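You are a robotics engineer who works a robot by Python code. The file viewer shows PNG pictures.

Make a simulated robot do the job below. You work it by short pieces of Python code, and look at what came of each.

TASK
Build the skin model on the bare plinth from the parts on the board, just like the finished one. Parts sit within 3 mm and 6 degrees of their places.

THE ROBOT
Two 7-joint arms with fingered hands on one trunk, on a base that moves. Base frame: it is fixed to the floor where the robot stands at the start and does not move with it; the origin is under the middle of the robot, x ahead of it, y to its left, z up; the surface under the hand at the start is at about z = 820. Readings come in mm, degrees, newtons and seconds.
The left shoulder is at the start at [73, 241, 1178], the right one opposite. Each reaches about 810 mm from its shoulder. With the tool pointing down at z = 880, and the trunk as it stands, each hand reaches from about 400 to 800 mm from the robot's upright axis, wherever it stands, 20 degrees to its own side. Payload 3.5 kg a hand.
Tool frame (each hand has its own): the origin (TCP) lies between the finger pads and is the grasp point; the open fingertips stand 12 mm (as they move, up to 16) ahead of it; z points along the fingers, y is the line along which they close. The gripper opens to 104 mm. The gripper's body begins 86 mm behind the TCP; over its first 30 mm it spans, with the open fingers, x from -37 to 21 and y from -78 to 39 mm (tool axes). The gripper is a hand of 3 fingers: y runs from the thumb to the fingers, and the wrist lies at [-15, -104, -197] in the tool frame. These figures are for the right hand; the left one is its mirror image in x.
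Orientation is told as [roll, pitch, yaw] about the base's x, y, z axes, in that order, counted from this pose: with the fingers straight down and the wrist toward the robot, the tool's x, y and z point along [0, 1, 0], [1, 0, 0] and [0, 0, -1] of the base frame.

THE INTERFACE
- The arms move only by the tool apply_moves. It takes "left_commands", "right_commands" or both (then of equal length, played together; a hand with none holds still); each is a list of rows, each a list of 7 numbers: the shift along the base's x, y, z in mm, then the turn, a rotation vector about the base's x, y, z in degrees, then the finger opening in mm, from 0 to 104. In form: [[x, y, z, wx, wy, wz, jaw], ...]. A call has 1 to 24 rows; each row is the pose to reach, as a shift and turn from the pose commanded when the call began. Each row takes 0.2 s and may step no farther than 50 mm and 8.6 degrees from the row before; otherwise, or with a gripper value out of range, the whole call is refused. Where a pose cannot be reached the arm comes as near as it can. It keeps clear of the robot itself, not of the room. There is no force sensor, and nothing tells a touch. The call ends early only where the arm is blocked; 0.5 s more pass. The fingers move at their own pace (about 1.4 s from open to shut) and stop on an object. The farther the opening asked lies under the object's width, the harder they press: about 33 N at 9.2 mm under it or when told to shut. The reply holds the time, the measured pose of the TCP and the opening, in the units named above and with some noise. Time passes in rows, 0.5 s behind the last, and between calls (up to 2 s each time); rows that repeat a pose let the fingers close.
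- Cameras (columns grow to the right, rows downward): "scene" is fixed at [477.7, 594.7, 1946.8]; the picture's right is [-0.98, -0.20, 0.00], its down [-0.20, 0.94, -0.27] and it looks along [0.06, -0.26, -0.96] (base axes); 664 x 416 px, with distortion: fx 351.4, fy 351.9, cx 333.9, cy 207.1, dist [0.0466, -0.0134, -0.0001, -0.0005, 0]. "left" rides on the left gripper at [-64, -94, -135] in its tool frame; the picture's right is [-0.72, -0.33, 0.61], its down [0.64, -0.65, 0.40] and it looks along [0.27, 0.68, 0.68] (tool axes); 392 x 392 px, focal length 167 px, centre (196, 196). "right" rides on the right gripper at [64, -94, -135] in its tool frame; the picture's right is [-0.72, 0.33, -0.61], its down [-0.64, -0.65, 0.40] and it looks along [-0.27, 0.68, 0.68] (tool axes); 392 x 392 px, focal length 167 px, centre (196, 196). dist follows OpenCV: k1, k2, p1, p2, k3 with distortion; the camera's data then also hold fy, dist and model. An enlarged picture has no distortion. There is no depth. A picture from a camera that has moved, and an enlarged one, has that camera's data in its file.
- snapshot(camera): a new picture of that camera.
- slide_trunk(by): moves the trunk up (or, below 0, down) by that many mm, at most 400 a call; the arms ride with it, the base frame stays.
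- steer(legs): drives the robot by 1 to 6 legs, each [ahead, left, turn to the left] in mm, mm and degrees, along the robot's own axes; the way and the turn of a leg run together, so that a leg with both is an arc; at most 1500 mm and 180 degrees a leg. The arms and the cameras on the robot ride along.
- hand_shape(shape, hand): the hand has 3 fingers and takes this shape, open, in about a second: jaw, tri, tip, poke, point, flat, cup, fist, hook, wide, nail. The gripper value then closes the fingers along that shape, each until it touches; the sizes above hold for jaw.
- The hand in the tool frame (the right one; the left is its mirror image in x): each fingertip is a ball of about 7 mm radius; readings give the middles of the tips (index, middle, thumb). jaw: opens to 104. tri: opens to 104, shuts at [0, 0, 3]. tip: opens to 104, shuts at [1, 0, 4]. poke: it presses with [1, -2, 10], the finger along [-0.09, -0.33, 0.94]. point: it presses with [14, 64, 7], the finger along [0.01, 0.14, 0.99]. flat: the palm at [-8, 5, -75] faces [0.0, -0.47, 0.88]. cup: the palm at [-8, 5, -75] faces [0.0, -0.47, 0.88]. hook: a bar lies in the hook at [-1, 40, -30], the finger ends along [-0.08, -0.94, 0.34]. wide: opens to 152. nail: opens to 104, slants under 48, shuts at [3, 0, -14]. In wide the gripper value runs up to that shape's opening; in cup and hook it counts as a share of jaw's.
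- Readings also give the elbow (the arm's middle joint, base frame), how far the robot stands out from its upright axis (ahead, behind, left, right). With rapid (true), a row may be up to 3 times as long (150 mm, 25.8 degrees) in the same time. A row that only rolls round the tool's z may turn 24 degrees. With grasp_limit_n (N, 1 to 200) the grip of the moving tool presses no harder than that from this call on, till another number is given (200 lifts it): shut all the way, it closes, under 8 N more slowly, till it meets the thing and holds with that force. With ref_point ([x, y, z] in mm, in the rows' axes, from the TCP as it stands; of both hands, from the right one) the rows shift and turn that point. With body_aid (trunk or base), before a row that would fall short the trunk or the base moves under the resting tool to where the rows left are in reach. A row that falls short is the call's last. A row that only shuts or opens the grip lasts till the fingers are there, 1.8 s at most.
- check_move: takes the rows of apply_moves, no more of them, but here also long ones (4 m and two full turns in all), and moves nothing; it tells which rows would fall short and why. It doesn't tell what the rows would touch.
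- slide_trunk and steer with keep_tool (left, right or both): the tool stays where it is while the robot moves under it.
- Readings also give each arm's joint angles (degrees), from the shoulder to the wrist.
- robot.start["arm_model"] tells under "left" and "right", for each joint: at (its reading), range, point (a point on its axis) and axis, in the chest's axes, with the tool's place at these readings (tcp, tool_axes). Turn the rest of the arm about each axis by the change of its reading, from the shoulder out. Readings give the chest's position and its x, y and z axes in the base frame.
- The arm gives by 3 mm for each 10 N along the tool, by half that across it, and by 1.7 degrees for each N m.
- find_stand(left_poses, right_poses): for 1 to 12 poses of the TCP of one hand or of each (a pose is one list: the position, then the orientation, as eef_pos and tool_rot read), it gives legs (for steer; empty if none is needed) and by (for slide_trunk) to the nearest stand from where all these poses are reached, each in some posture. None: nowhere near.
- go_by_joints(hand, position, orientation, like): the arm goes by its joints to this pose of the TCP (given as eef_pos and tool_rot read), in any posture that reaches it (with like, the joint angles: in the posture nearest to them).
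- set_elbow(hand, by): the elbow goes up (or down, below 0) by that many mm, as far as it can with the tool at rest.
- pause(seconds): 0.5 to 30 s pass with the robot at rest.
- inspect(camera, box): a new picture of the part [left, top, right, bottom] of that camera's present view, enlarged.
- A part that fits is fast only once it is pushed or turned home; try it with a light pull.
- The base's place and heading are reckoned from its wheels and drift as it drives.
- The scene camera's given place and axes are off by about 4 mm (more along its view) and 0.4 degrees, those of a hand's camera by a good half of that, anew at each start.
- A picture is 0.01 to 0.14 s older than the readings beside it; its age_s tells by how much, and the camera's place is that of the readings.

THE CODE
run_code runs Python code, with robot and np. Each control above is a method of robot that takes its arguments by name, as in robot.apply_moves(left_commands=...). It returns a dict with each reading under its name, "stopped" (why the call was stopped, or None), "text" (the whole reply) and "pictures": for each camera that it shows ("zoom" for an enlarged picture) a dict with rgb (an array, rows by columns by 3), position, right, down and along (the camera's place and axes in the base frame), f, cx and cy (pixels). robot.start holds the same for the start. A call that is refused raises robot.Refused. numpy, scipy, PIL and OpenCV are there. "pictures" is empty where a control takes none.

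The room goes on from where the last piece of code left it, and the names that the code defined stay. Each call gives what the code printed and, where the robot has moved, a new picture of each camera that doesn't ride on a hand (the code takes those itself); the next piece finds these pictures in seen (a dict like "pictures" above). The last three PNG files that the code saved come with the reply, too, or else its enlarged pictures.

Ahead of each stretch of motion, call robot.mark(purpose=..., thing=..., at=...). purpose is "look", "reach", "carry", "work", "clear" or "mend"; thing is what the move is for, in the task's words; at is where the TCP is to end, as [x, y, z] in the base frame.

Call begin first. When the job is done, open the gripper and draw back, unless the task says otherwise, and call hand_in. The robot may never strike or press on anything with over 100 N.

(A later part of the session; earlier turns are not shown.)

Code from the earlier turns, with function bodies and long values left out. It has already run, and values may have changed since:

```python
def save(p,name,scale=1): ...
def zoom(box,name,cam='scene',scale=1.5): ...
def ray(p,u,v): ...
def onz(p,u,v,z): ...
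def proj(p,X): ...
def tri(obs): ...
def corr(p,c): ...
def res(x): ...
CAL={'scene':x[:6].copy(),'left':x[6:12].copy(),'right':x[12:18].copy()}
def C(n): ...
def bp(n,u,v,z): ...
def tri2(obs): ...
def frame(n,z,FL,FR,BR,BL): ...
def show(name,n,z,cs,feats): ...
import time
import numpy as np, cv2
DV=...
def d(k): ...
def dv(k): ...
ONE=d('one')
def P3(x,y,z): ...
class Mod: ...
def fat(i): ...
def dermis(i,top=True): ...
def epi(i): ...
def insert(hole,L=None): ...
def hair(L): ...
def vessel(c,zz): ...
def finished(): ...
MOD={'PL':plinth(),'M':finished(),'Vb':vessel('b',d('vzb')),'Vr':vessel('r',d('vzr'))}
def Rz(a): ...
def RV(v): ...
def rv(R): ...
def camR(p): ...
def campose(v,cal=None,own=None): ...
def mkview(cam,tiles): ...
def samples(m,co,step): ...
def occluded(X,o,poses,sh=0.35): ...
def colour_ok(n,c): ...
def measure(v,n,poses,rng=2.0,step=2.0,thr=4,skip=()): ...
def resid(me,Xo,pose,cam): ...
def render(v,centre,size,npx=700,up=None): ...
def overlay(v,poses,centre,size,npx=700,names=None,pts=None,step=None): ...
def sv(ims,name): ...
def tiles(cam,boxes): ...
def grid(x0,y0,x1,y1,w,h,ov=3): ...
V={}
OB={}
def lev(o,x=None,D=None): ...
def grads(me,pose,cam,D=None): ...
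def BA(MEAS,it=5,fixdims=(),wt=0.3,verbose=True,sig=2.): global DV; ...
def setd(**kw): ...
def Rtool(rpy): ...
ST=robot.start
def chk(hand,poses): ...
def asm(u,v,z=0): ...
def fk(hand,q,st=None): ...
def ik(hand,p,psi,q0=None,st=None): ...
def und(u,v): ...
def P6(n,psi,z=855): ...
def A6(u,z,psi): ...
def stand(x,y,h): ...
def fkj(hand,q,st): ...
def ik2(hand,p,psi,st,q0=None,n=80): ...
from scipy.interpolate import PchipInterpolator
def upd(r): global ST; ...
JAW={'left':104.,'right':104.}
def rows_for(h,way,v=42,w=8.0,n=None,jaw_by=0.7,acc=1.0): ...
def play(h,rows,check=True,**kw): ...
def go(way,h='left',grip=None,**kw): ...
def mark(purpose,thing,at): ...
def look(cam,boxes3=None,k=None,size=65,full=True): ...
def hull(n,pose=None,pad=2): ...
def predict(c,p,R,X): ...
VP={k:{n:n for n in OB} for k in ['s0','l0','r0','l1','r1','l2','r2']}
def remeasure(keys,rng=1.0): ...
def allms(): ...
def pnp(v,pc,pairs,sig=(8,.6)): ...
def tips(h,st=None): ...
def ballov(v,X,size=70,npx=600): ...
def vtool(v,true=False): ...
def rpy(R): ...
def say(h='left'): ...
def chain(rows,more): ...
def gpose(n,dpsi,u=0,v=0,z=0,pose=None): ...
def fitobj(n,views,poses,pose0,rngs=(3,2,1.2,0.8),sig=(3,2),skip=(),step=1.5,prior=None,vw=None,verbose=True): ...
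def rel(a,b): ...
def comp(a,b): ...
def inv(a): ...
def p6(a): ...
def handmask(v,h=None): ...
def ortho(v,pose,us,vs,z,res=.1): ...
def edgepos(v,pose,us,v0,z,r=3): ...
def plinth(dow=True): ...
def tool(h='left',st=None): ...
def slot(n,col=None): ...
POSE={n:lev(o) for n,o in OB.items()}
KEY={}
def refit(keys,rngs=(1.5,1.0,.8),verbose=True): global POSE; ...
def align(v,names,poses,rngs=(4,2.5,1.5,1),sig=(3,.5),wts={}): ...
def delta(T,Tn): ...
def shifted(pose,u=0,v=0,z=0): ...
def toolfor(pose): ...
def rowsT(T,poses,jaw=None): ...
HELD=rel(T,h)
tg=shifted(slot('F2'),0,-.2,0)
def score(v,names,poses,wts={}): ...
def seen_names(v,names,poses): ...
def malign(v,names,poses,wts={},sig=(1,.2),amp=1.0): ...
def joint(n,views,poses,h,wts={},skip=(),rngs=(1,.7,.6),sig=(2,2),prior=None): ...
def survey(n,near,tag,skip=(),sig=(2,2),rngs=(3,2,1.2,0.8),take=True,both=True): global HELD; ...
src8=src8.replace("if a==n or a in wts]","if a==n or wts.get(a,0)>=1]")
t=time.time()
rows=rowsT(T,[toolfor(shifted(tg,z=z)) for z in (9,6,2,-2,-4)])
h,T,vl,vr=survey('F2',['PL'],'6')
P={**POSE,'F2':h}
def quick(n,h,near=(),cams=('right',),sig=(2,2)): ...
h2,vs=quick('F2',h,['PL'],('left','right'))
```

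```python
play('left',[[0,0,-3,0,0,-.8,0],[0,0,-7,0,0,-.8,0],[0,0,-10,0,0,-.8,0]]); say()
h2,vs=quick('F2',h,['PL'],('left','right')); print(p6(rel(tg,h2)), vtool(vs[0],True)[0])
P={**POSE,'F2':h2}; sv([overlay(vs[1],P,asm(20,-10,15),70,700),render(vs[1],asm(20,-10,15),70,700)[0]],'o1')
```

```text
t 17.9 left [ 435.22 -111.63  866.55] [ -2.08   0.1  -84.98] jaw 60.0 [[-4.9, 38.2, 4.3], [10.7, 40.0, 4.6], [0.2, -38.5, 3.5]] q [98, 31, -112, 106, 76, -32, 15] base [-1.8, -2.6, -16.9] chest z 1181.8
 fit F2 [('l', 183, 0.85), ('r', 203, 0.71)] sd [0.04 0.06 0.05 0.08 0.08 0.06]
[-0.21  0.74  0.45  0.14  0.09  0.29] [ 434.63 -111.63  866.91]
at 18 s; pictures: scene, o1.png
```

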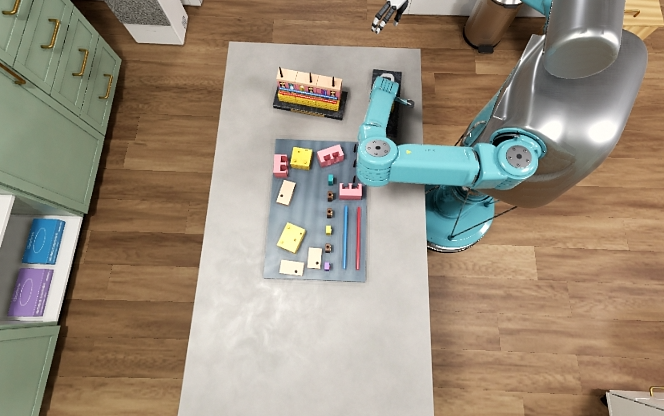

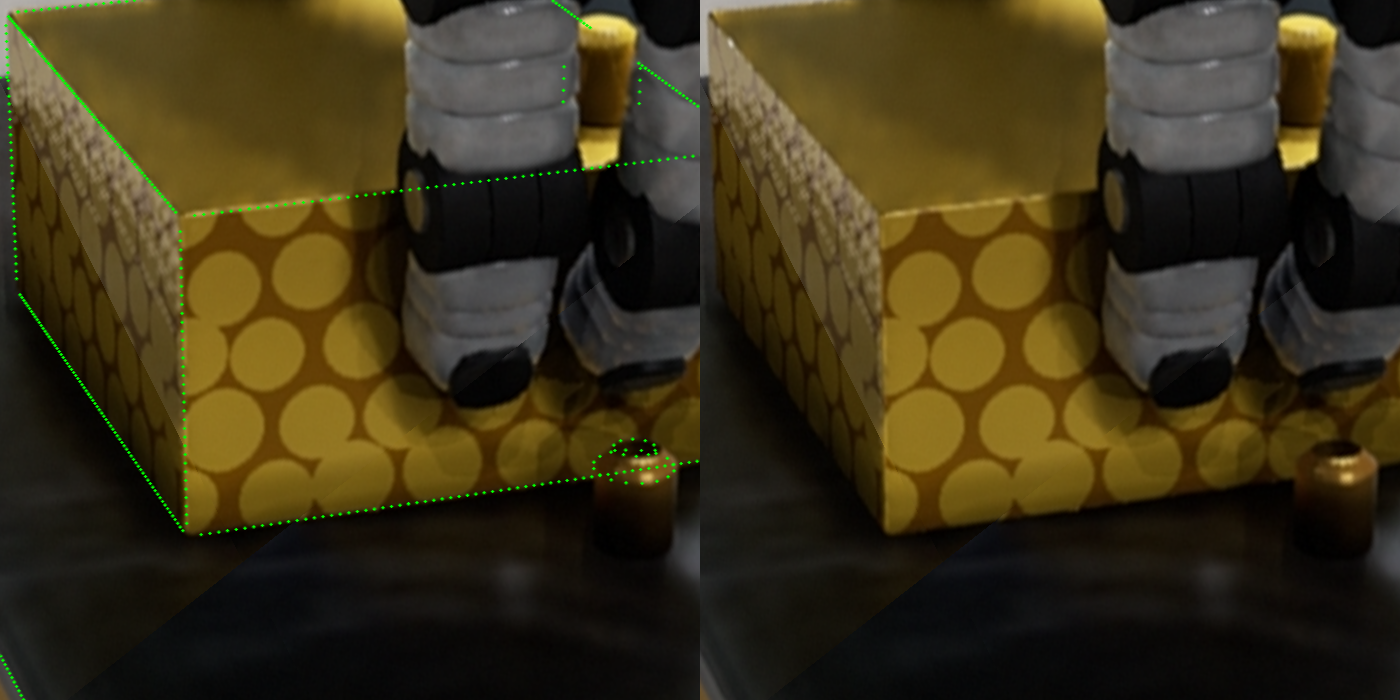

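```python
src9=r'''
def path(T,way,pre=(),j0=None,v=42,w=8.3,acc=1.0,jaw_by=0.7,lead=None,n=None):
    "rows from commanded pose T: first the rows pre, then a smooth path through way=[(pos, yaw or R, jaw)]"
    rows=[[float(a) for a in r] for r in pre]; p0,Rm=T; k0=np.array(rows[-1][:6]) if rows else np.zeros(6); K=[k0]; J=[rows[-1][6] if rows else (JAW['left'] if j0 is None else j0)]; y0=rpy(Rm)[2]
    for p,a,j in way:
        Rt=Rtool([0,0,a]) if np.isscalar(a) else a; r=rv(Rt@Rm.T)
        if np.isscalar(a) and abs(a-y0)>120 and r[2]*(a-y0)<0: r=r*(1-360/np.linalg.norm(r))
        K.append(np.r_[np.array(p,float)-p0,r]); J.append(J[-1] if j is None else j)
    K=np.array(K); dd=np.diff(K,axis=0); L=np.maximum(np.maximum(np.linalg.norm(dd[:,:3],axis=1)/v,np.linalg.norm(dd[:,3:],axis=1)/w),1e-3)**.7; s=np.r_[0,np.cumsum(L)]
    f=PchipInterpolator(s,K) if len(K)>2 else (lambda t: K[0]+np.outer(t/s[-1],K[1]-K[0]))
    ss=np.linspace(0,s[-1],600); Q=f(ss); dq=np.diff(Q,axis=0); c=np.r_[0,np.cumsum(np.maximum(np.maximum(np.linalg.norm(dq[:,:3],axis=1)/v,np.linalg.norm(dq[:,3:],axis=1)/w),1e-9))]
    a0=acc if lead is None else lead
    for N in range(n or 1,60):
        sp=np.minimum(1,np.minimum((np.arange(N)+1)/(1+a0),(N-np.arange(N))/(1+acc*1.8)))
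        if sp.sum()>=c[-1]: break
    u=np.cumsum(sp)/sp.sum()*c[-1]; t=np.interp(u,c,ss); Q=f(t); jj=np.interp(t,s,J)
    return rows+[[round(float(x),3) for x in np.r_[q,j]] for q,j in zip(Q,jj)]
def run(rows,**kw):
    "play rows, in two calls if they are more than 24"
    if len(rows)<=24: return play('left',rows,**kw)
    k=len(rows)-24; raise RuntimeError('too many rows %d'%len(rows))
def placed(n,pose,zexpr):
    KEY[n]=n+'@'; OB[n+'@']=dict(x=np.r_[pose[0][:2],p6(pose)[5]],z=zexpr); POSE[n]=lev(OB[n+'@'])
def up(p,z): return np.array(p,float)+[0,0,z]
'''
open('vis9.py','w').write(src9); exec(src9)
placed('F2',h2,d('zp'))
T=vtool(vs[0],True); Tc=(T[0]+[0,0,-7],T[1]); p=T[0]
mark('clear','middle fat block',p+[10,20,85])
rows=path(Tc,[(up(p,38),T[1],86),(p+[10,20,85],-68,86)],pre=[[0,0,6.5,0,0,0,0],[0,0,6.5,0,0,0,84]],v=35,acc=.6)
run(rows); say()
g,psi=gpose('F1',90,0,0,26); print(g,psi)
rows=path(tool(),[((510,30,975),-10,None),(g+[-25,-8,100],72,80),(up(g,55),psi,78),(g,psi,78)],w=8.5,lead=.3); print(len(rows)); print(robot.check_move(left_commands=rows[:24])['text'])
```

```text
t 20.7 left [445.99 -90.96 952.39] [ -0.06  -0.01 -67.92] jaw 84.3 [[-6.1, 49.9, 4.4], [11.4, 49.8, 4.7], [-1.2, -52.1, 2.6]] q [109, 37, -108, 120, 67, -46, 44] base [-1.8, -2.6, -16.9] chest z 1178.6
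[668.71 156.8  861.86] 92.49497632971466
22
every row is in reach
left fingertips at the last pose, as now bent (base frame): [[672.0, 207.0, 857.0], [655.0, 206.0, 857.0], [670.0, 106.0, 858.0]]
at 21 s; pictures: scene
```

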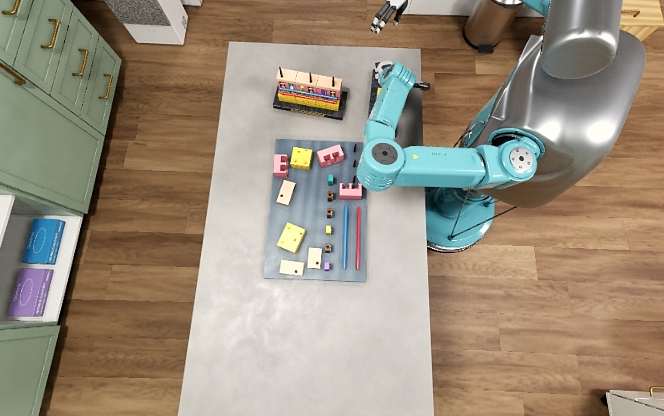

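```python
def record(tag,near,cams=('left','right')):
    "pictures of the scene at rest, added to the calibration"
    ks=[]
    for c in cams:
        k=c[0]+tag; v=look(c,[hull(n) for n in near],k); v['tiles']+=look(c,[hull(n) for n in POSE if n not in near],size=130)['tiles'] if c!='scene' else []
        if c=='left': handmask(v)
        if c!='scene': print(' ',c,malign(v,list(POSE),POSE,{**{n:.3 for n in POSE},'M':.1,'PL':1,**{n:.5 for n in near}}))
        VP[k]={a:KEY.get(a,a) for a in POSE}; ks.append(k)
    return ks
ks=record('7',['F2','PL']); refit(['l5','r5','l6','r6']+ks,(.8,.6),verbose=False); print('F2 vs slot',p6(rel(slot('F2'),POSE['F2'])),DV[1:3],CAL['left'])
sv([overlay(V['l7'],POSE,asm(-8,0,20),160,700)],'o1')
g,psi=gpose('F1',90,0,0,26)
rows=path(tool(),[((510,30,975),-10,None),(g+[-25,-8,100],72,80),(up(g,55),psi,78),(g,psi,78)],w=8.5,lead=.3,acc=1.5)
mark('reach','small fat block',g); run(rows); say()
def precheck(n,tag,near=(),show=True,size=120):
    "aligned view at the grasp pose; returns the true tool pose and the part's pose"
    v=look('left',[hull(n,pad=6)]+[hull(k) for k in near],'l'+tag); handmask(v); v['tiles']+=look('left',[hull(k) for k in POSE if k!=n],size=130)['tiles']
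    print(' left',malign(v,list(POSE),POSE,{**{k:.5 for k in POSE},'M':.1,n:1})); VP['l'+tag]={a:KEY.get(a,a) for a in POSE}
    T=vtool(v,True); print(' tool true',T[0],rpy(T[1]),'part in tool',p6(rel(T,POSE[n])))
    if show: sv([overlay(v,POSE,(POSE[n][0]+T[0])/2,size,700)],'o2')
    return T,v
T,v=precheck('F1','8')
```

```text
left ((array([ 2.12, -0.04, -0.47,  0.22, -0.09, -0.03]), 1782, 1.05), [260, 153, 143, 84])
  right ((array([ 0.25, -0.07,  0.39, -0.  ,  0.03,  0.02]), 2521, 1.08), [464, 462, 459, 269])
F2 vs slot [ 0.08  0.64  0.    0.    0.   -0.09] [836.1  842.07] [-0.2   3.42 -3.32  0.27  0.09 -0.09]
t 25.5 left [668.65 157.1  862.06] [-0.36  0.2  92.26] jaw 78.3 [[-5.7, 45.8, 3.1], [10.9, 47.0, 4.2], [0.4, -48.3, 3.4]] q [92, 24, -105, 50, 72, -100, 138] base [-1.8, -2.6, -16.9] chest z 1180.7
 left ((array([-0.85, -0.02, -0.47,  0.05, -0.  ,  0.11]), 1284, 0.84), [563, 562, 560, 212])
 tool true [668.44 156.97 862.95] [-0.25  0.2  92.21] part in tool [  -0.31   -0.07   26.85 -179.8    -0.25  179.71]
at 25 s; pictures: scene, o1.png, o2.png
```

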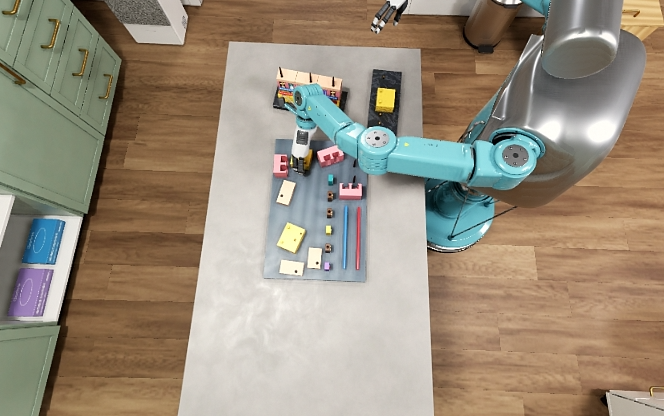

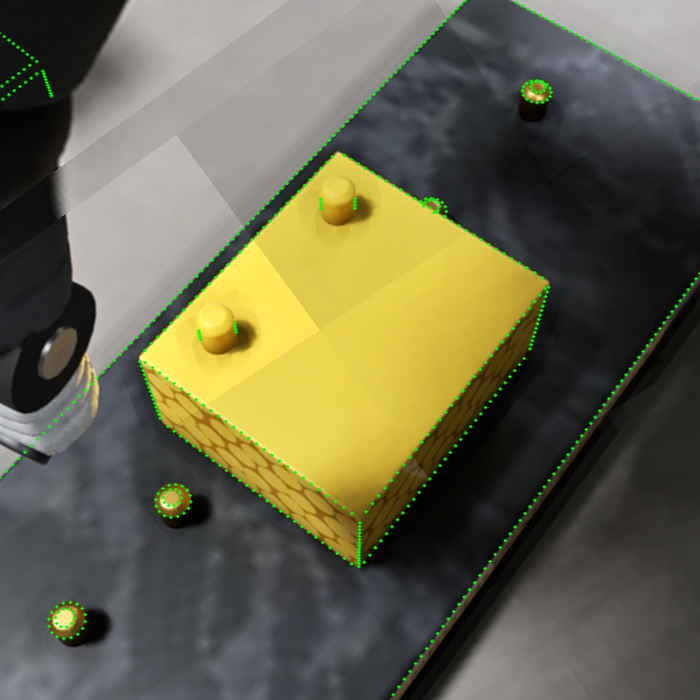

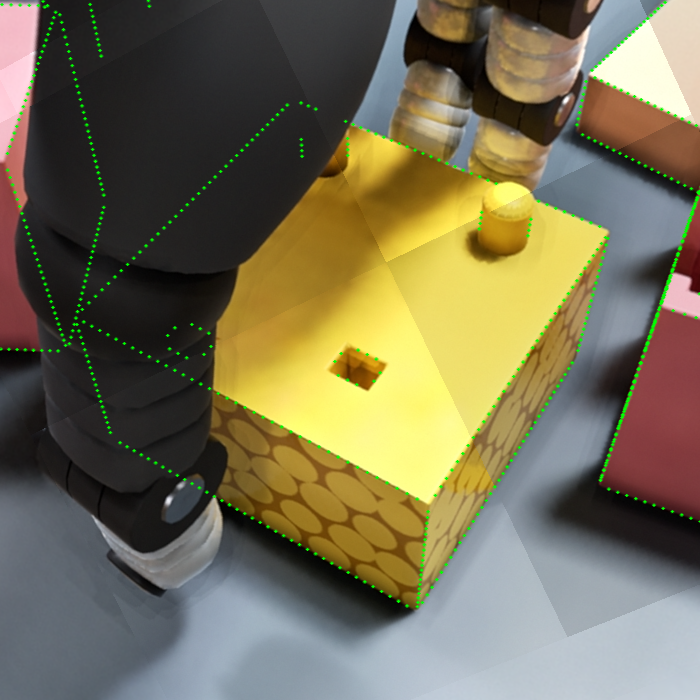

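```python
def carry(n,name,T,hov,grip=20,lift=60,cruise=None,drop=45,mid=None,corr_=None,v=42,dry=False):
    "shut, lift, carry to the hover pose of the part"
    global HELD
    pre=[]; Tg=T
    if corr_ is not None: pre=[list(delta(T,corr_))+[JAW['left']]]; Tg=corr_
    pre=pre+[(pre[-1][:6] if pre else [0]*6)+[0]]
    HELD=rel(Tg,POSE[n]); tp=toolfor(hov); p=Tg[0]; a0=rpy(Tg[1])[2]; a1=rpy(tp[1])[2]
    if a1-a0>180: a1-=360
    A=up(p,lift); B=up(tp[0],drop); cz=cruise or max(A[2],B[2])+25
    m1=A+(B-A)*.2; m2=A+(B-A)*.8; m1[2]=max(cz-8,A[2]); m2[2]=max(cz-8,B[2])
    if mid is not None: m1=m1+mid; m2=m2+mid
    way=[(up(p,8),Tg[1],None),(A,Tg[1],None),(m1,a0+(a1-a0)*.25,None),(m2,a0+(a1-a0)*.85,None),(B,tp[1],None),(tp[0],tp[1],None)]
    rows=path(T,way,pre=pre,v=v,lead=2,acc=1.5); print('rows',len(rows))
    if dry: print(robot.check_move(left_commands=rows[:24])['text']); return rows
    mark('carry',name,tp[0]); run(rows,grasp_limit_n=grip); POSE.pop(n); say()
tg=shifted(slot('F1'),0,.2,0)
carry('F1','small fat block',T,shifted(tg,-3,0,17),lift=55,drop=42)
h,T,vl,vr=survey('F1',['PL','F2'],'9')
print('part vs slot',p6(rel(tg,h)))
def show(n,h,c,s1=150,s2=120,npx=700):
    P={**POSE,n:h}; sv([overlay(vl,P,c,s1,npx),overlay(vr,P,c,s2,npx)],'o1')
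show('F1',h,asm(-60,0,25))
```

```text
rows 17
t 30.3 left [424.07 -43.46 883.56] [-0.12  0.31  4.43] jaw 51.8 [[-6.6, 34.5, 4.1], [11.1, 35.7, 4.6], [-0.1, -35.5, 3.4]] q [100, 20, -112, 126, 50, -96, 132] base [-1.8, -2.6, -16.9] chest z 1181.7
  left ((array([-1.7 ,  0.15,  0.15, -0.04, -0.07,  0.12]), 1597, 1.75), [352, 254, 198, 93])
  right ((array([ 0.43, -0.22,  1.02,  0.03, -0.01, -0.03]), 2226, 0.89), [568, 567, 515, 265])
 joint [('l', 'PL', 140, 0.3), ('l', 'F2', 192, 0.5), ('l', 'F1', 152, 0.5), ('r', 'PL', 135, 0.7), ('r', 'F2', 205, 0.8), ('r', 'F1', 200, 0.5)] sd [0.06 0.06 0.06 0.07 0.08 0.06]
 in hand [  -0.18   -0.22   26.51 -179.8    -0.61  179.5 ] was [  -0.31   -0.07   26.85 -179.8    -0.25  179.71] left-only diff [ 0.64  0.16 -0.78 -0.23 -1.21 -0.18]
 tool true [425.64 -41.92 884.63] [0.   0.31 4.34] read [424.07 -43.46 883.56]
part vs slot [-3.16 -0.5  16.05 -0.11  0.62  0.04]
at 30 s; pictures: scene, o1.png
```

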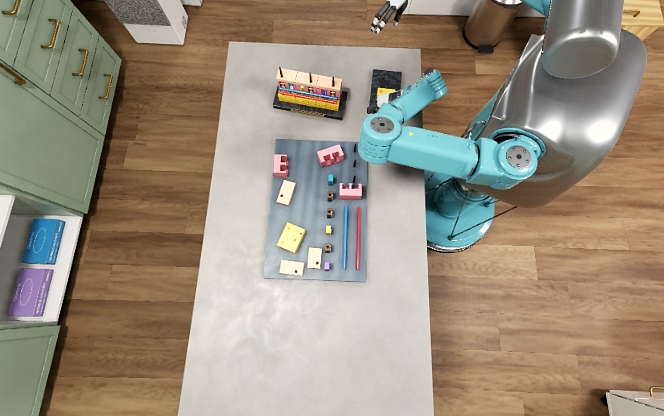

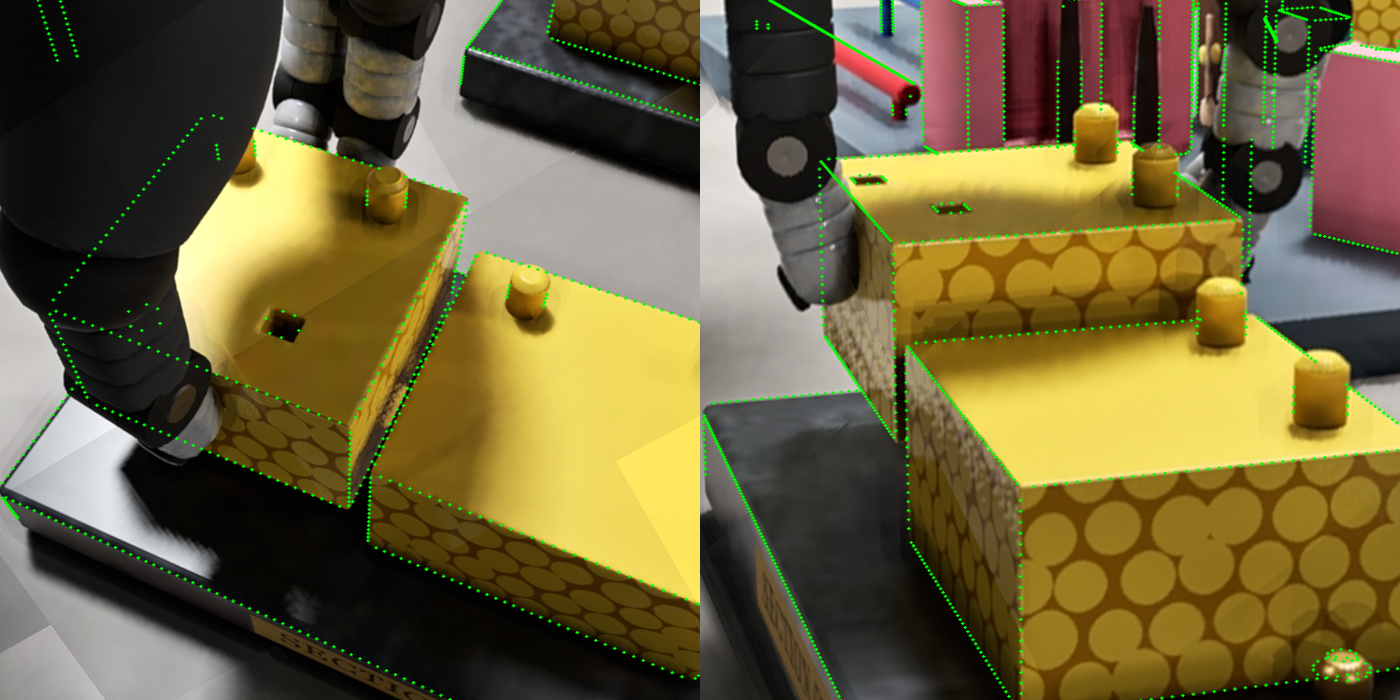

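```python
def insert(name,tg,zs,T):
    mark('work',name,toolfor(tg)[0]); rows=rowsT(T,[toolfor(shifted(tg,z=z)) for z in zs]); play('left',rows); say(); print('expected home',toolfor(tg)[0])
    return toolfor(shifted(tg,z=zs[-1]))
Tc=insert('small fat block',tg,(14,12.5,9,5,1,-3),T)
h,T,vl,vr=survey('F1',['PL','F2'],'10')
print('part vs slot',p6(rel(slot('F1'),h))); show('F1',h,asm(-60,0,15))
```

```text
t 31.8 left [425.86 -45.45 867.18] [-0.74  0.19  4.46] jaw 51.8 [[-4.9, 32.8, 4.0], [11.1, 35.7, 4.6], [-0.1, -35.5, 3.4]] q [98, 20, -113, 124, 47, -95, 132] base [-1.8, -2.6, -16.9] chest z 1181.8
expected home [426.33 -44.75 868.58]
  left ((array([-0.61, -0.63, -0.63, -0.04, -0.04,  0.18]), 1318, 1.31), [346, 346, 245, 122])
  right ((array([ 0.42,  0.15,  0.84,  0.02, -0.01, -0.03]), 2280, 0.92), [581, 579, 578, 376])
 joint [('l', 'PL', 142, 0.3), ('l', 'F2', 185, 0.4), ('l', 'F1', 130, 0.4), ('r', 'PL', 125, 0.7), ('r', 'F2', 198, 0.6), ('r', 'F1', 176, 0.7)] sd [0.07 0.09 0.07 0.1  0.09 0.08]
 in hand [  0.4   -0.13  26.45 179.96  -1.07 179.4 ] was [  -0.18   -0.22   26.51 -179.8    -0.61  179.5 ] left-only diff [ 0.15  0.07 -0.13  0.01 -0.25 -0.1 ]
 tool true [426.67 -44.77 868.42] [-0.62  0.22  4.33] read [425.86 -45.45 867.18]
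part vs slot [-0.53  0.63 -0.11 -0.27  0.45  0.14]
at 32 s; pictures: scene, o1.png
```

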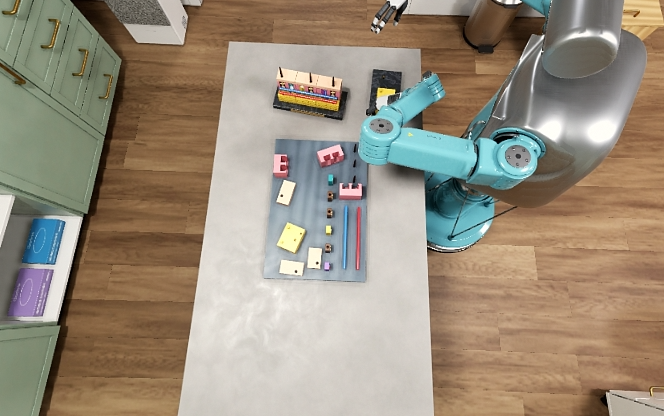

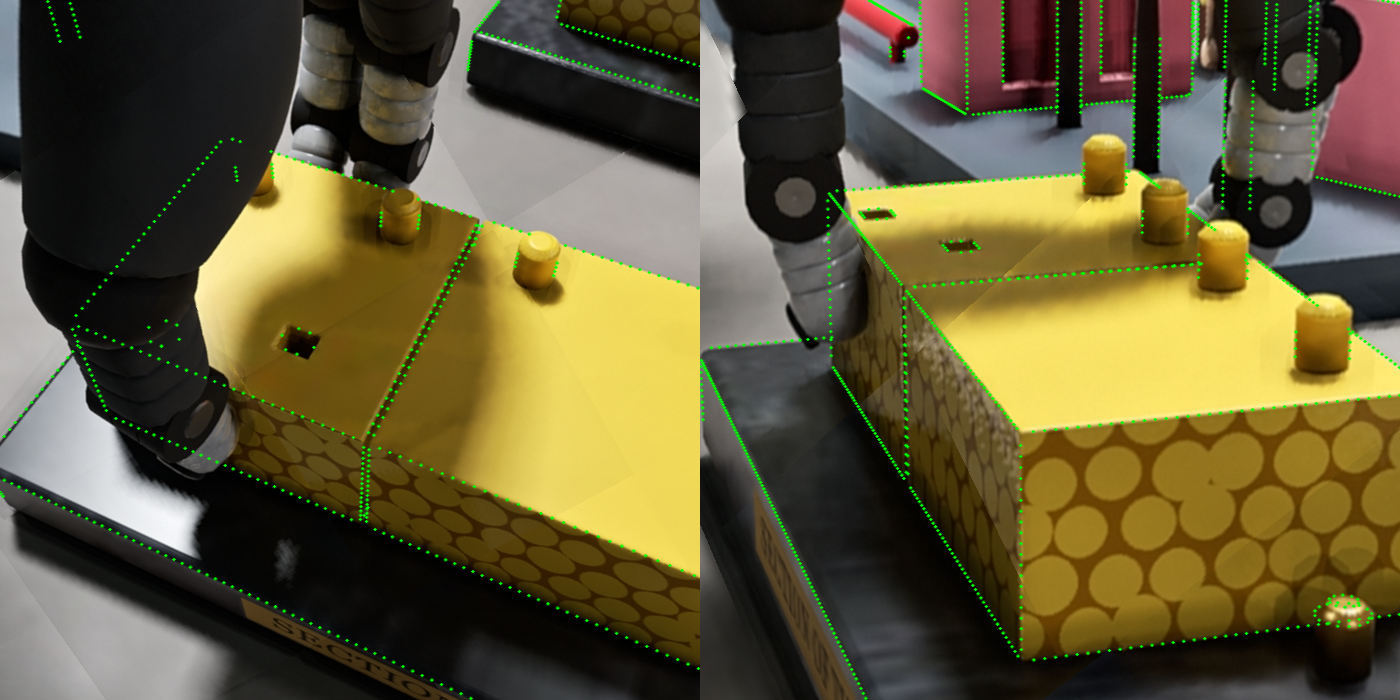

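```python
def fetch(prev,Tc,T,name,g,psi,jopen,jrel,rise=50,drop=50,cruise=None,dry=False,v=45,mid=None,Rg=None,unload=True):
    "let go of the placed part, rise, travel and come down to the grasp pose g"
    p=T[0]; un=[0,0,max(0,p[2]-Tc[0][2]-.5) if unload else 0,0,0,0]; pre=([un+[JAW['left']]] if un[2]>1 else [])+[un+[jrel]]
    a0=rpy(T[1])[2]; A=up(p,rise); B=up(g,drop); cz=cruise or max(A[2],B[2])+30
    m1=A+(B-A)*.2; m2=A+(B-A)*.8; m1[2]=max(cz-8,A[2]); m2[2]=max(cz-8,B[2]); Rg=psi if Rg is None else Rg
    if mid is not None: m1=m1+mid; m2=m2+mid
    way=[(up(np.r_[Tc[0][:2],p[2]],rise),Tc[1],jrel),(m1,a0+(psi-a0)*.2,jopen),(m2,a0+(psi-a0)*.85,jopen),(B,Rg,jopen),(g,Rg,jopen)]
    rows=path(Tc,way,pre=pre,v=v,lead=1,acc=1.5); print('rows',len(rows))
    if dry: print(robot.check_move(left_commands=rows[:24])['text']); return rows
    mark('reach',name,g); run(rows); say()
placed('F1',h,d('zp'))
g,psi=gpose('F3',90,0,0,27); print(g,psi)
fetch('small fat block',Tc,T,'large fat block',g,psi,76,74,rise=45,drop=45,cruise=960)
T,v=precheck('F3','11')
```

```text
[640.5  424.32 863.1 ] -11.31203064672053
rows 18
t 36.5 left [639.86 423.27 861.84] [ -0.25  -0.06 -11.26] jaw 76.3 [[-6.3, 45.1, 4.2], [11.0, 45.0, 4.1], [-0.3, -44.6, 2.8]] q [98, 84, -114, 78, 98, -29, -3] base [-1.8, -2.6, -16.9] chest z 1182.8
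 left ((array([ 0.26, -2.18, -0.97, -0.09, -0.07, -0.16]), 1086, 0.71), [492, 286, 203, 117])
 tool true [640.81 421.68 862.96] [ -0.23  -0.14 -11.13] part in tool [   2.64   -0.88   26.85  179.86   -0.23 -179.82]
at 37 s; pictures: scene, o2.png
```

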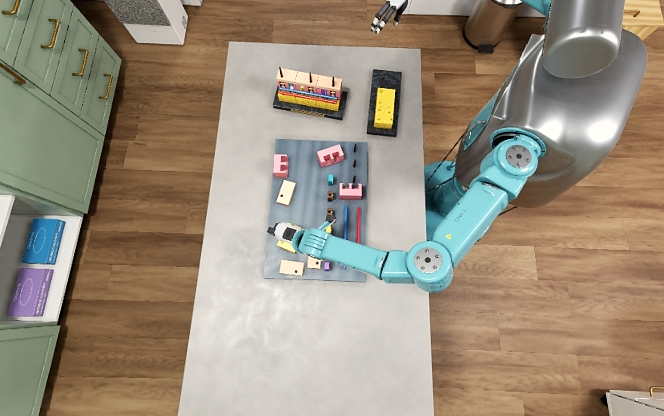

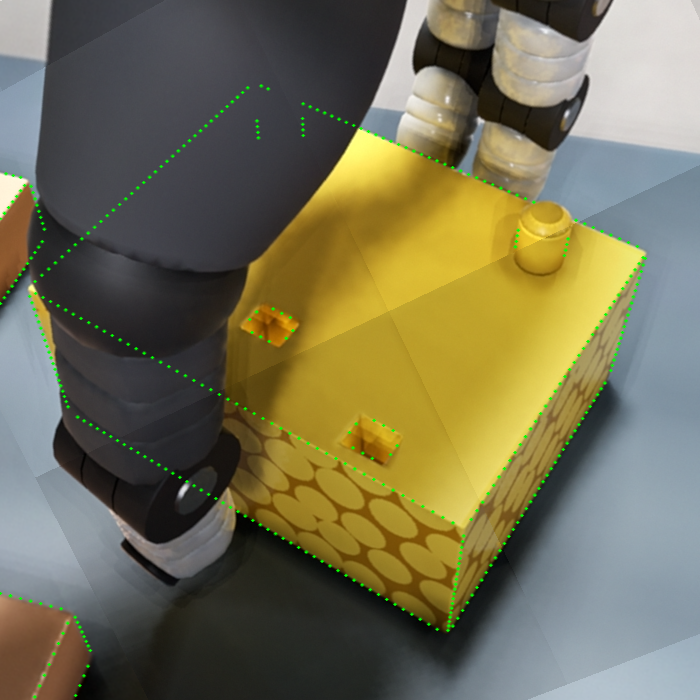

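```python
ks=record('11b',['F1','F2','PL'],('right','scene')); refit(['l8','l9','r9','l10','r10','l11']+ks,(.8,.6),verbose=False)
for n in('F1','F2'): print(n,p6(rel(slot(n),POSE[n])))
T=vtool(V['l11'],True); tg=shifted(slot('F3'),0,.4,0)
carry('F3','large fat block',T,shifted(tg,3,0,17),lift=60,drop=45,cruise=965)
h,T,vl,vr=survey('F3',['PL','F2','F1'],'12')
print('part vs slot',p6(rel(tg,h))); show('F3',h,asm(50,0,25))
```

```text
right ((array([ 0.26, -0.05,  0.92,  0.05, -0.  , -0.02]), 2827, 0.94), [569, 569, 566, 393])
F1 [-0.24  0.46  0.    0.    0.   -0.1 ]
F2 [ 0.03  0.62  0.    0.    0.   -0.11]
rows 22
t 42.4 left [ 439.71 -189.91  886.08] [-0.57  0.06  5.1 ] jaw 51.7 [[-5.7, 33.0, 4.6], [11.1, 33.9, 3.8], [1.0, -35.9, 3.3]] q [89, -2, -98, 92, 47, -99, 117] base [-1.8, -2.6, -16.9] chest z 1182.3
  left ((array([ 0.57,  0.04, -1.48, -0.25, -0.02,  0.19]), 1126, 1.05), [370, 253, 170, 107])
  right ((array([-0.16,  0.05,  0.48,  0.03, -0.  , -0.  ]), 1861, 0.8), [467, 466, 466, 328])
 joint [('l', 'PL', 46, 1.3), ('l', 'F2', 132, 0.6), ('l', 'F1', 188, 0.4), ('l', 'F3', 228, 0.7), ('r', 'PL', 53, 1.6), ('r', 'F2', 95, 0.5), ('r', 'F1', 120, 0.5), ('r', 'F3', 258, 0.7)] sd [0.06 0.09 0.09 0.07 0.07 0.05]
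 in hand [   2.62   -1.25   30.75  179.4     0.52 -179.24] was [   2.61   -0.58   26.49  179.86   -0.27 -179.85] left-only diff [ 0.1  -0.05 -0.22 -0.13 -0.2  -0.01]
 tool true [ 438.72 -190.19  886.17] [-0.33  0.23  5.05] read [ 439.71 -189.91  886.08]
part vs slot [ 1.17 -0.99 13.45 -0.82 -0.85 -0.54]
at 42 s; pictures: scene, o1.png
```

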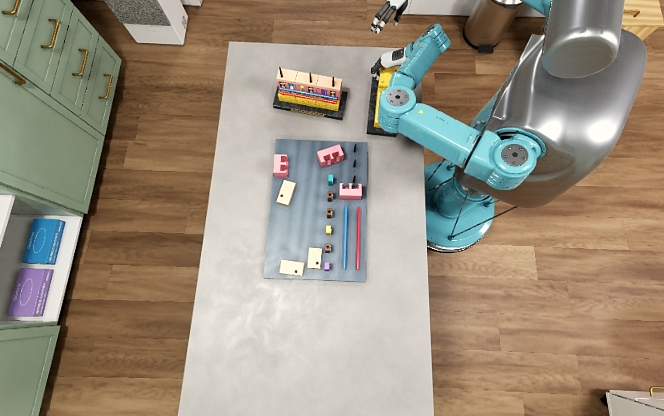

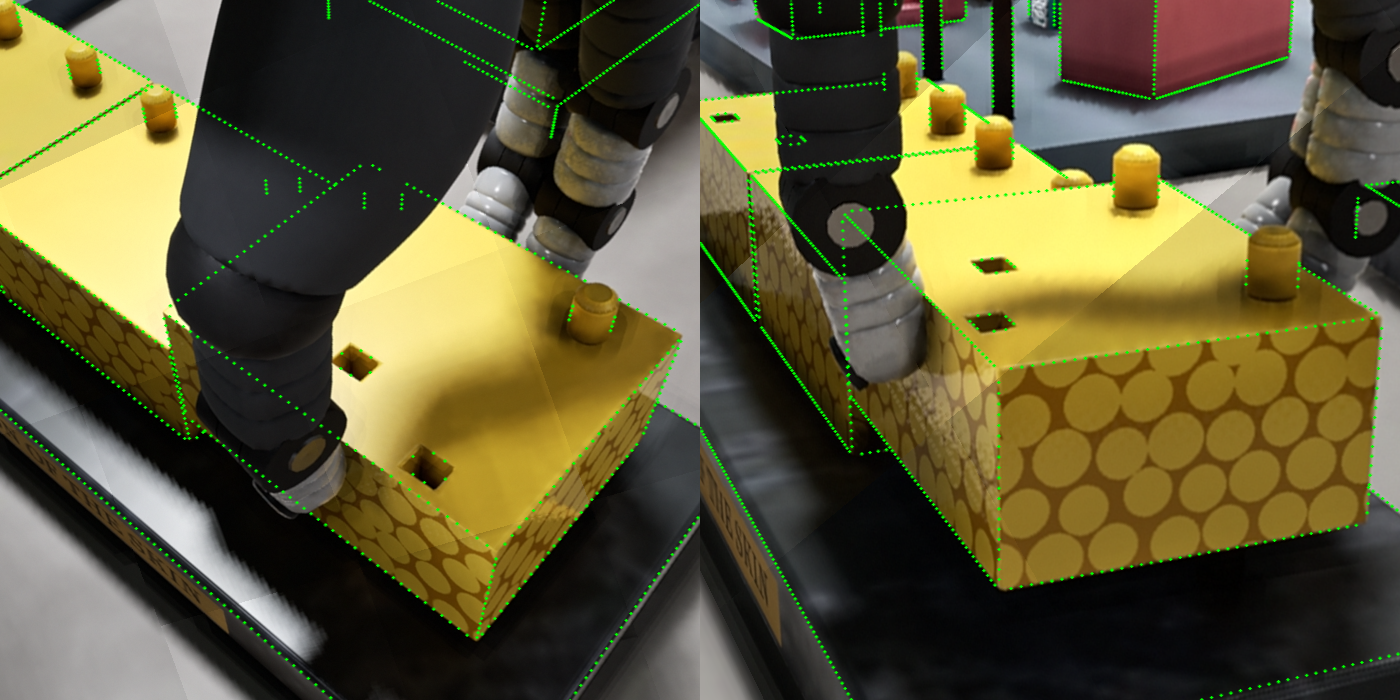

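```python
Tc=insert('large fat block',tg,(12.5,9,5,1,-3),T)
h,T,vl,vr=survey('F3',['PL','F2','F1'],'13')
print('part vs slot',p6(rel(slot('F3'),h))); show('F3',h,asm(50,0,15))
```

```text
t 43.8 left [ 438.86 -189.78  870.62] [ 0.54 -0.74  5.54] jaw 51.7 [[-5.7, 33.0, 4.6], [11.1, 33.9, 3.8], [0.0, -36.5, 2.8]] q [82, -3, -94, 90, 40, -103, 113] base [-1.8, -2.6, -16.9] chest z 1182.9
expected home [ 439.23 -189.42  872.7 ]
  left ((array([-0.74, -0.81, -1.01, -0.09, -0.  ,  0.06]), 1062, 1.15), [355, 347, 246, 142])
  right ((array([ 0.05, -0.01,  0.44,  0.05,  0.01, -0.01]), 1813, 0.73), [478, 477, 474, 246])
 joint [('l', 'PL', 43, 1.4), ('l', 'F2', 129, 0.6), ('l', 'F1', 185, 0.4), ('l', 'F3', 227, 0.6), ('r', 'PL', 51, 1.4), ('r', 'F2', 114, 0.3), ('r', 'F1', 120, 0.5), ('r', 'F3', 265, 0.5)] sd [0.06 0.1  0.08 0.06 0.07 0.05]
 in hand [   2.35   -1.52   30.36  179.22    0.62 -179.98] was [   2.62   -1.25   30.75  179.4     0.52 -179.24] left-only diff [ 0.19 -0.1   0.08 -0.05 -0.05 -0.01]
 tool true [ 439.46 -189.59  872.12] [ 0.65 -0.71  5.51] read [ 438.86 -189.78  870.62]
part vs slot [ 0.4   0.39 -0.18 -0.07  0.03  0.66]
at 44 s; pictures: scene, o1.png
```

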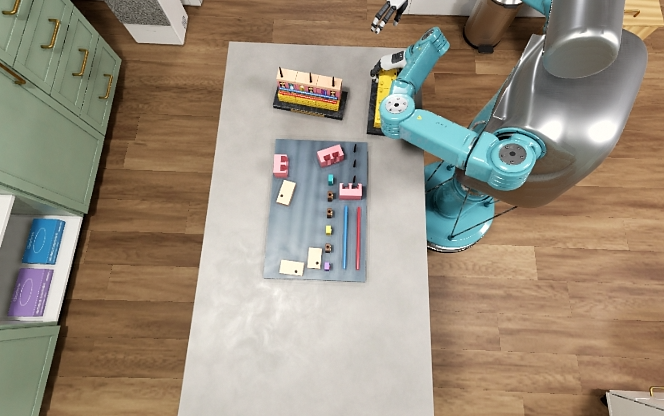

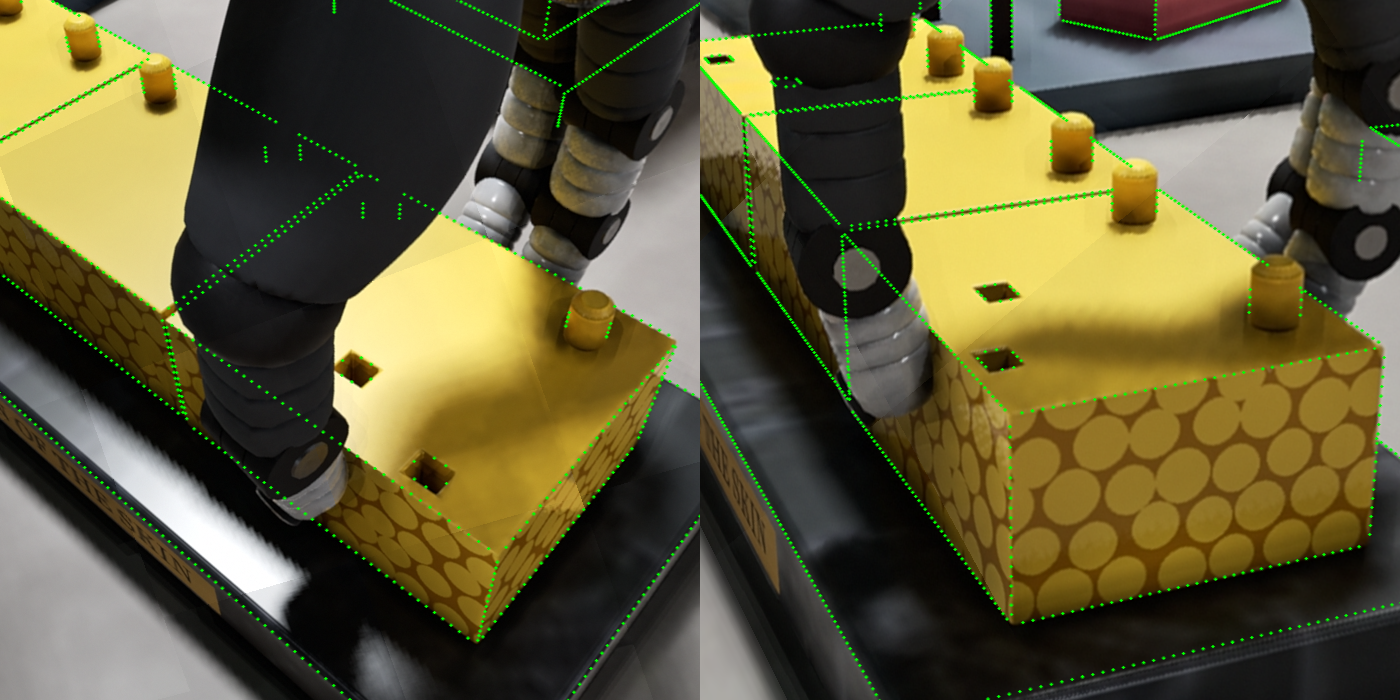

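```python
placed('F3',h,d('zp'))
def ttips(T,st=None): return np.array((st or ST)['left_fingertips'])@T[1].T+T[0]
sv([ballov(vr,ttips(T)[2:],50,500),ballov(vr,ttips(T)[:2],50,500)],'o1')
g,psi=gpose('Vr',90,2.5,0,4); print(g,psi)
rows=fetch('large fat block',Tc,T,'red vessel',up(g,14),psi,26,74,rise=45,drop=45,cruise=960,dry=True,mid=np.array([25,0,0]))
fetch('large fat block',Tc,T,'red vessel',up(g,14),psi,26,74,rise=45,drop=45,cruise=960,mid=np.array([25,0,0]))
T,v=precheck('Vr','14',size=200)
```

```text
[435.89 377.48 849.48] 9.225146746178908
rows 20
left hand would fall short: row 12, 13, 14, 15, 16, 17, 18, 19, 20 (row 12: joint 4 at its end (1 is at the shoulder); short by 33.0 mm and 0.0 degrees; another posture of the arm reaches the last pose; with body_aid the robot looks for a place from which the rows are in reach)
left fingertips at the last pose, as now bent (base frame): [[469.0, 377.0, 859.0], [467.0, 394.0, 859.0], [400.0, 372.0, 860.0]]
rows 20
Traceback (most recent call last):
  File "code46", line 7, in <module>
    fetch('large fat block',Tc,T,'red vessel',up(g,14),psi,26,74,rise=45,drop=45,cruise=960,mid=np.array([25,0,0]))
    ~~~~~^^^^^^^^^^^^^^^^^^^^^^^^^^^^^^^^^^^^^^^^^^^^^^^^^^^^^^^^^^^^^^^^^^^^^^^^^^^^^^^^^^^^^^^^^^^^^^^^^^^^^^^^^^
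  File "code43", line 11, in fetch
    mark('reach',name,g); run(rows); say()
                          ~~~^^^^^^
RuntimeError: left hand would fall short: row 12, 13, 14, 15, 16, 17, 18, 19, 20 (row 12: joint 4 at its end (1 is at the shoulder); short by 33.0 mm and 0.0 degrees; another posture of the arm reaches the last pose; with body_aid the robot looks for a place from which the rows are in reach)
left fingertips at the last pose, as now bent (base frame): [[469.0, 377.0, 859.0], [467.0, 394.0, 859.0], [400.0, 372.0, 860.0]]
at 44 s; pictures: scene, o1.png
```

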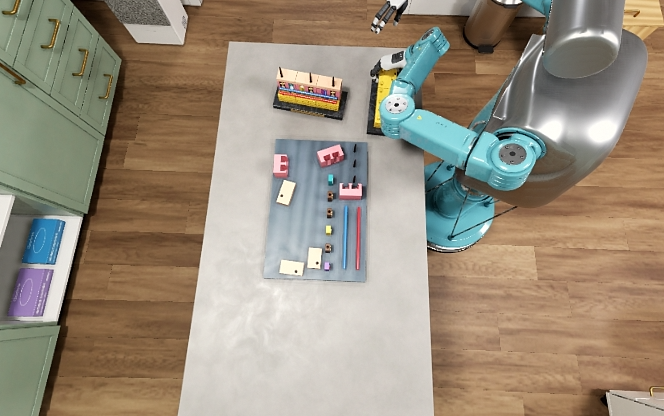

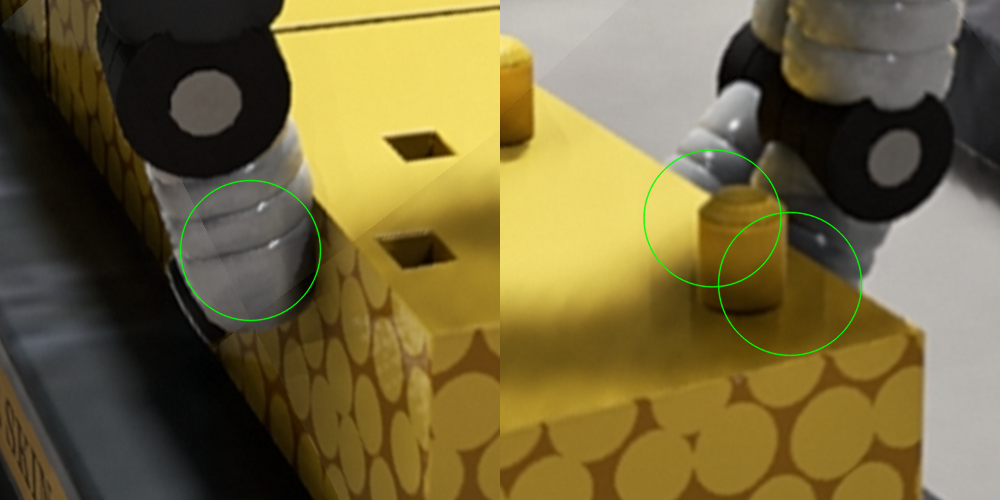

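```python
q0=np.array(ST['left_joint angles']); a,R,P,Ax=fkj('left',q0,ST); print(a,tool()[0],P)
for z in (850,865,880,900,925,950):
    print(z,[ [int(ik2('left',np.array([x,y,z]),9,ST,q0=np.array([90,70,-100,120,60,-70,90.]),n=40)[0][3]) for x in (436,460,480,510)] for y in (377,300,220)])
```

```text
[ 439.28 -189.44  872.27] [ 438.86 -189.78  870.62] [[ 120.75  144.37 1179.95]
 [ 140.59  208.37 1179.94]
 [ 222.28  178.71 1154.82]
 [ 402.71   82.79 1094.43]
 [ 397.7    -9.71 1080.72]
 [ 331.62 -186.65 1068.33]
 [ 365.03 -182.98 1024.87]]
850 [[132, 129, 125, 120], [141, 136, 133, 127], [144, 140, 136, 130]]
865 [[134, 130, 127, 121], [142, 138, 134, 128], [144, 141, 138, 132]]
880 [[135, 131, 128, 122], [144, 139, 136, 130], [144, 143, 139, 133]]
900 [[137, 133, 129, 124], [144, 141, 137, 131], [144, 144, 141, 134]]
925 [[138, 134, 131, 125], [144, 143, 139, 133], [144, 144, 142, 136]]
950 [[139, 135, 131, 126], [144, 144, 140, 133], [144, 144, 143, 137]]
at 44 s; pictures: none, as the robot has not moved
```

```python
def release_rows(Tc,T,jrel,unload=True):
    un=[0,0,max(0,T[0][2]-Tc[0][2]-.5) if unload else 0,0,0,0]; return ([un+[JAW['left']]] if un[2]>1 else [])+[un+[jrel]]
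p=T[0]
way=[(up(p,48),Tc[1],74),((462,-90,945),6,50),((505,130,950),8,30),((503,290,935),9,26),(up(g,45)+[8,-3,0],psi,26),(up(g,14),psi,26)]
rows=path(Tc,way,pre=release_rows(Tc,T,74),v=46,acc=1.5); print(len(rows))
mark('reach','red vessel',g); run(rows); say()
T,v=precheck('Vr','14',size=220)
```

```text
20
t 49.1 left [433.94 377.55 863.25] [-0.01 -0.25  8.91] jaw 26.4 [[-6.6, 19.9, 3.9], [10.7, 19.7, 4.4], [0.3, -21.1, 3.8]] q [96, 118, -118, 134, 32, -47, 67] base [-1.8, -2.6, -16.9] chest z 1183.2
 left ((array([ 1.88, -1.08,  0.28,  0.03, -0.08,  0.03]), 1294, 0.85), [521, 520, 237, 107])
 tool true [434.79 376.37 863.38] [ 0.05 -0.25  8.92] part in tool [  3.41   1.17  17.91 179.75   0.05 179.7 ]
at 49 s; pictures: scene, o2.png
```

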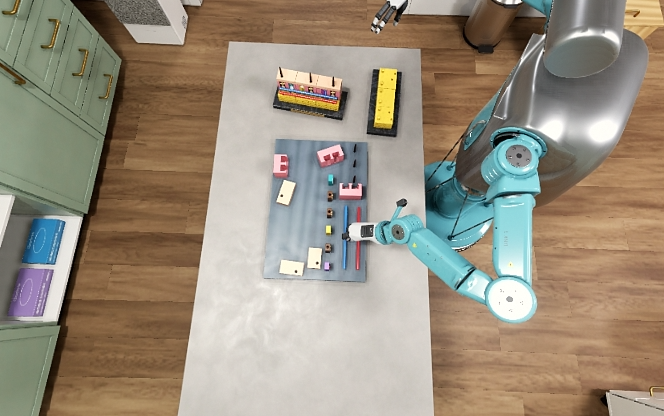

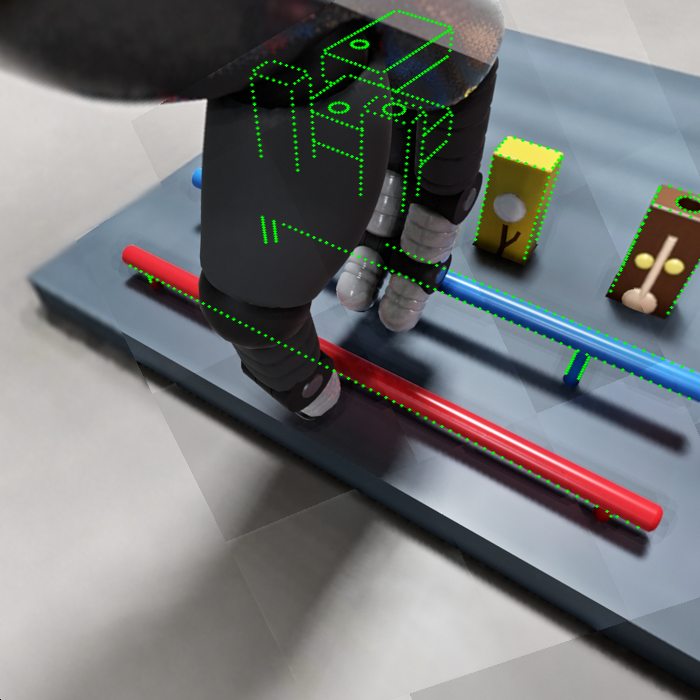

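```python
src10=r'''
def vessel(c,zz):
    m=Mod(); l=d('vl')/2; m.cyl.append((P3(-l+2*ONE,0,0),P3(l-2*ONE,0,0),d('vr'),'rod')); m.box.append((P3(-l,-2.9,-2.9),P3(l,2.9,2.9)))
    m.box+=[(P3(-l+ONE,-3.7,-1.5),P3(l-ONE,3.7,1.5)),(P3(-l+ONE,-1.5,-3.7),P3(l-ONE,1.5,3.7))]
    for sg in(-1,1):
        m.post(sg*d('h%sx'%c),0,-zz+1*ONE,-4.5*ONE,d('lr'))
        a=np.arange(12)*np.pi/6; m.poly([P3(sg*(l-.3*ONE),(d('vr')-.3*ONE)*np.cos(t),(d('vr')-.3*ONE)*np.sin(t)) for t in a],tag='circ')
    return m
MOD['Vb']=vessel('b',d('vzb')); MOD['Vr']=vessel('r',d('vzr')); MOD['M']=finished()
'''
open('vis10.py','w').write(src10); exec(src10)
ks=record('14b',['F1','F2','F3','PL'],('right','scene'))
refit(['s0','l0','l1','l2','l14','l12','r12','l13','r13']+ks,(.8,.6,.6),verbose=False)
for n in('F1','F2','F3'): print(n,p6(rel(slot(n),POSE[n])))
print({k:round(float(dv(k)),2) for k in ['vl','vr','vzb','vzr','lr','hbx','hrx','hby','hry','sx','sy','mzb','mzr','zb','zp','Hf']},CAL['left'])
T=vtool(V['l14'],True); print(p6(rel(T,POSE['Vr'])))
sv([overlay(V['l14'],POSE,shifted(POSE['Vr'],88)[0],50,500),overlay(V['l14'],POSE,shifted(POSE['Vb'],64,0,-10)[0],50,500),ballov(V['l14'],ttips(T),70,500)],'o1')
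```

```text
right ((array([ 0.13, -0.13,  0.12,  0.03,  0.02, -0.04]), 2812, 0.91), [608, 607, 606, 485])
F1 [-0.16  0.51  0.    0.    0.   -0.13]
F2 [-0.02  0.64  0.    0.    0.   -0.11]
F3 [0.44 0.33 0.   0.   0.   0.61]
{'vl': 199.75, 'vr': 3.88, 'vzb': 19.68, 'vzr': 9.67, 'lr': 2.15, 'hbx': 64.05, 'hrx': 88.01, 'hby': -15.34, 'hry': -24.51, 'sx': 6.81, 'sy': 5.58, 'mzb': 19.3, 'mzr': 9.44, 'zb': 835.82, 'zp': 841.82, 'Hf': 33.69} [-0.29  2.77 -3.89  0.22  0.05 -0.07]
[  3.26   1.07  17.87 179.73   0.03 179.67]
at 49 s; pictures: o1.png
```

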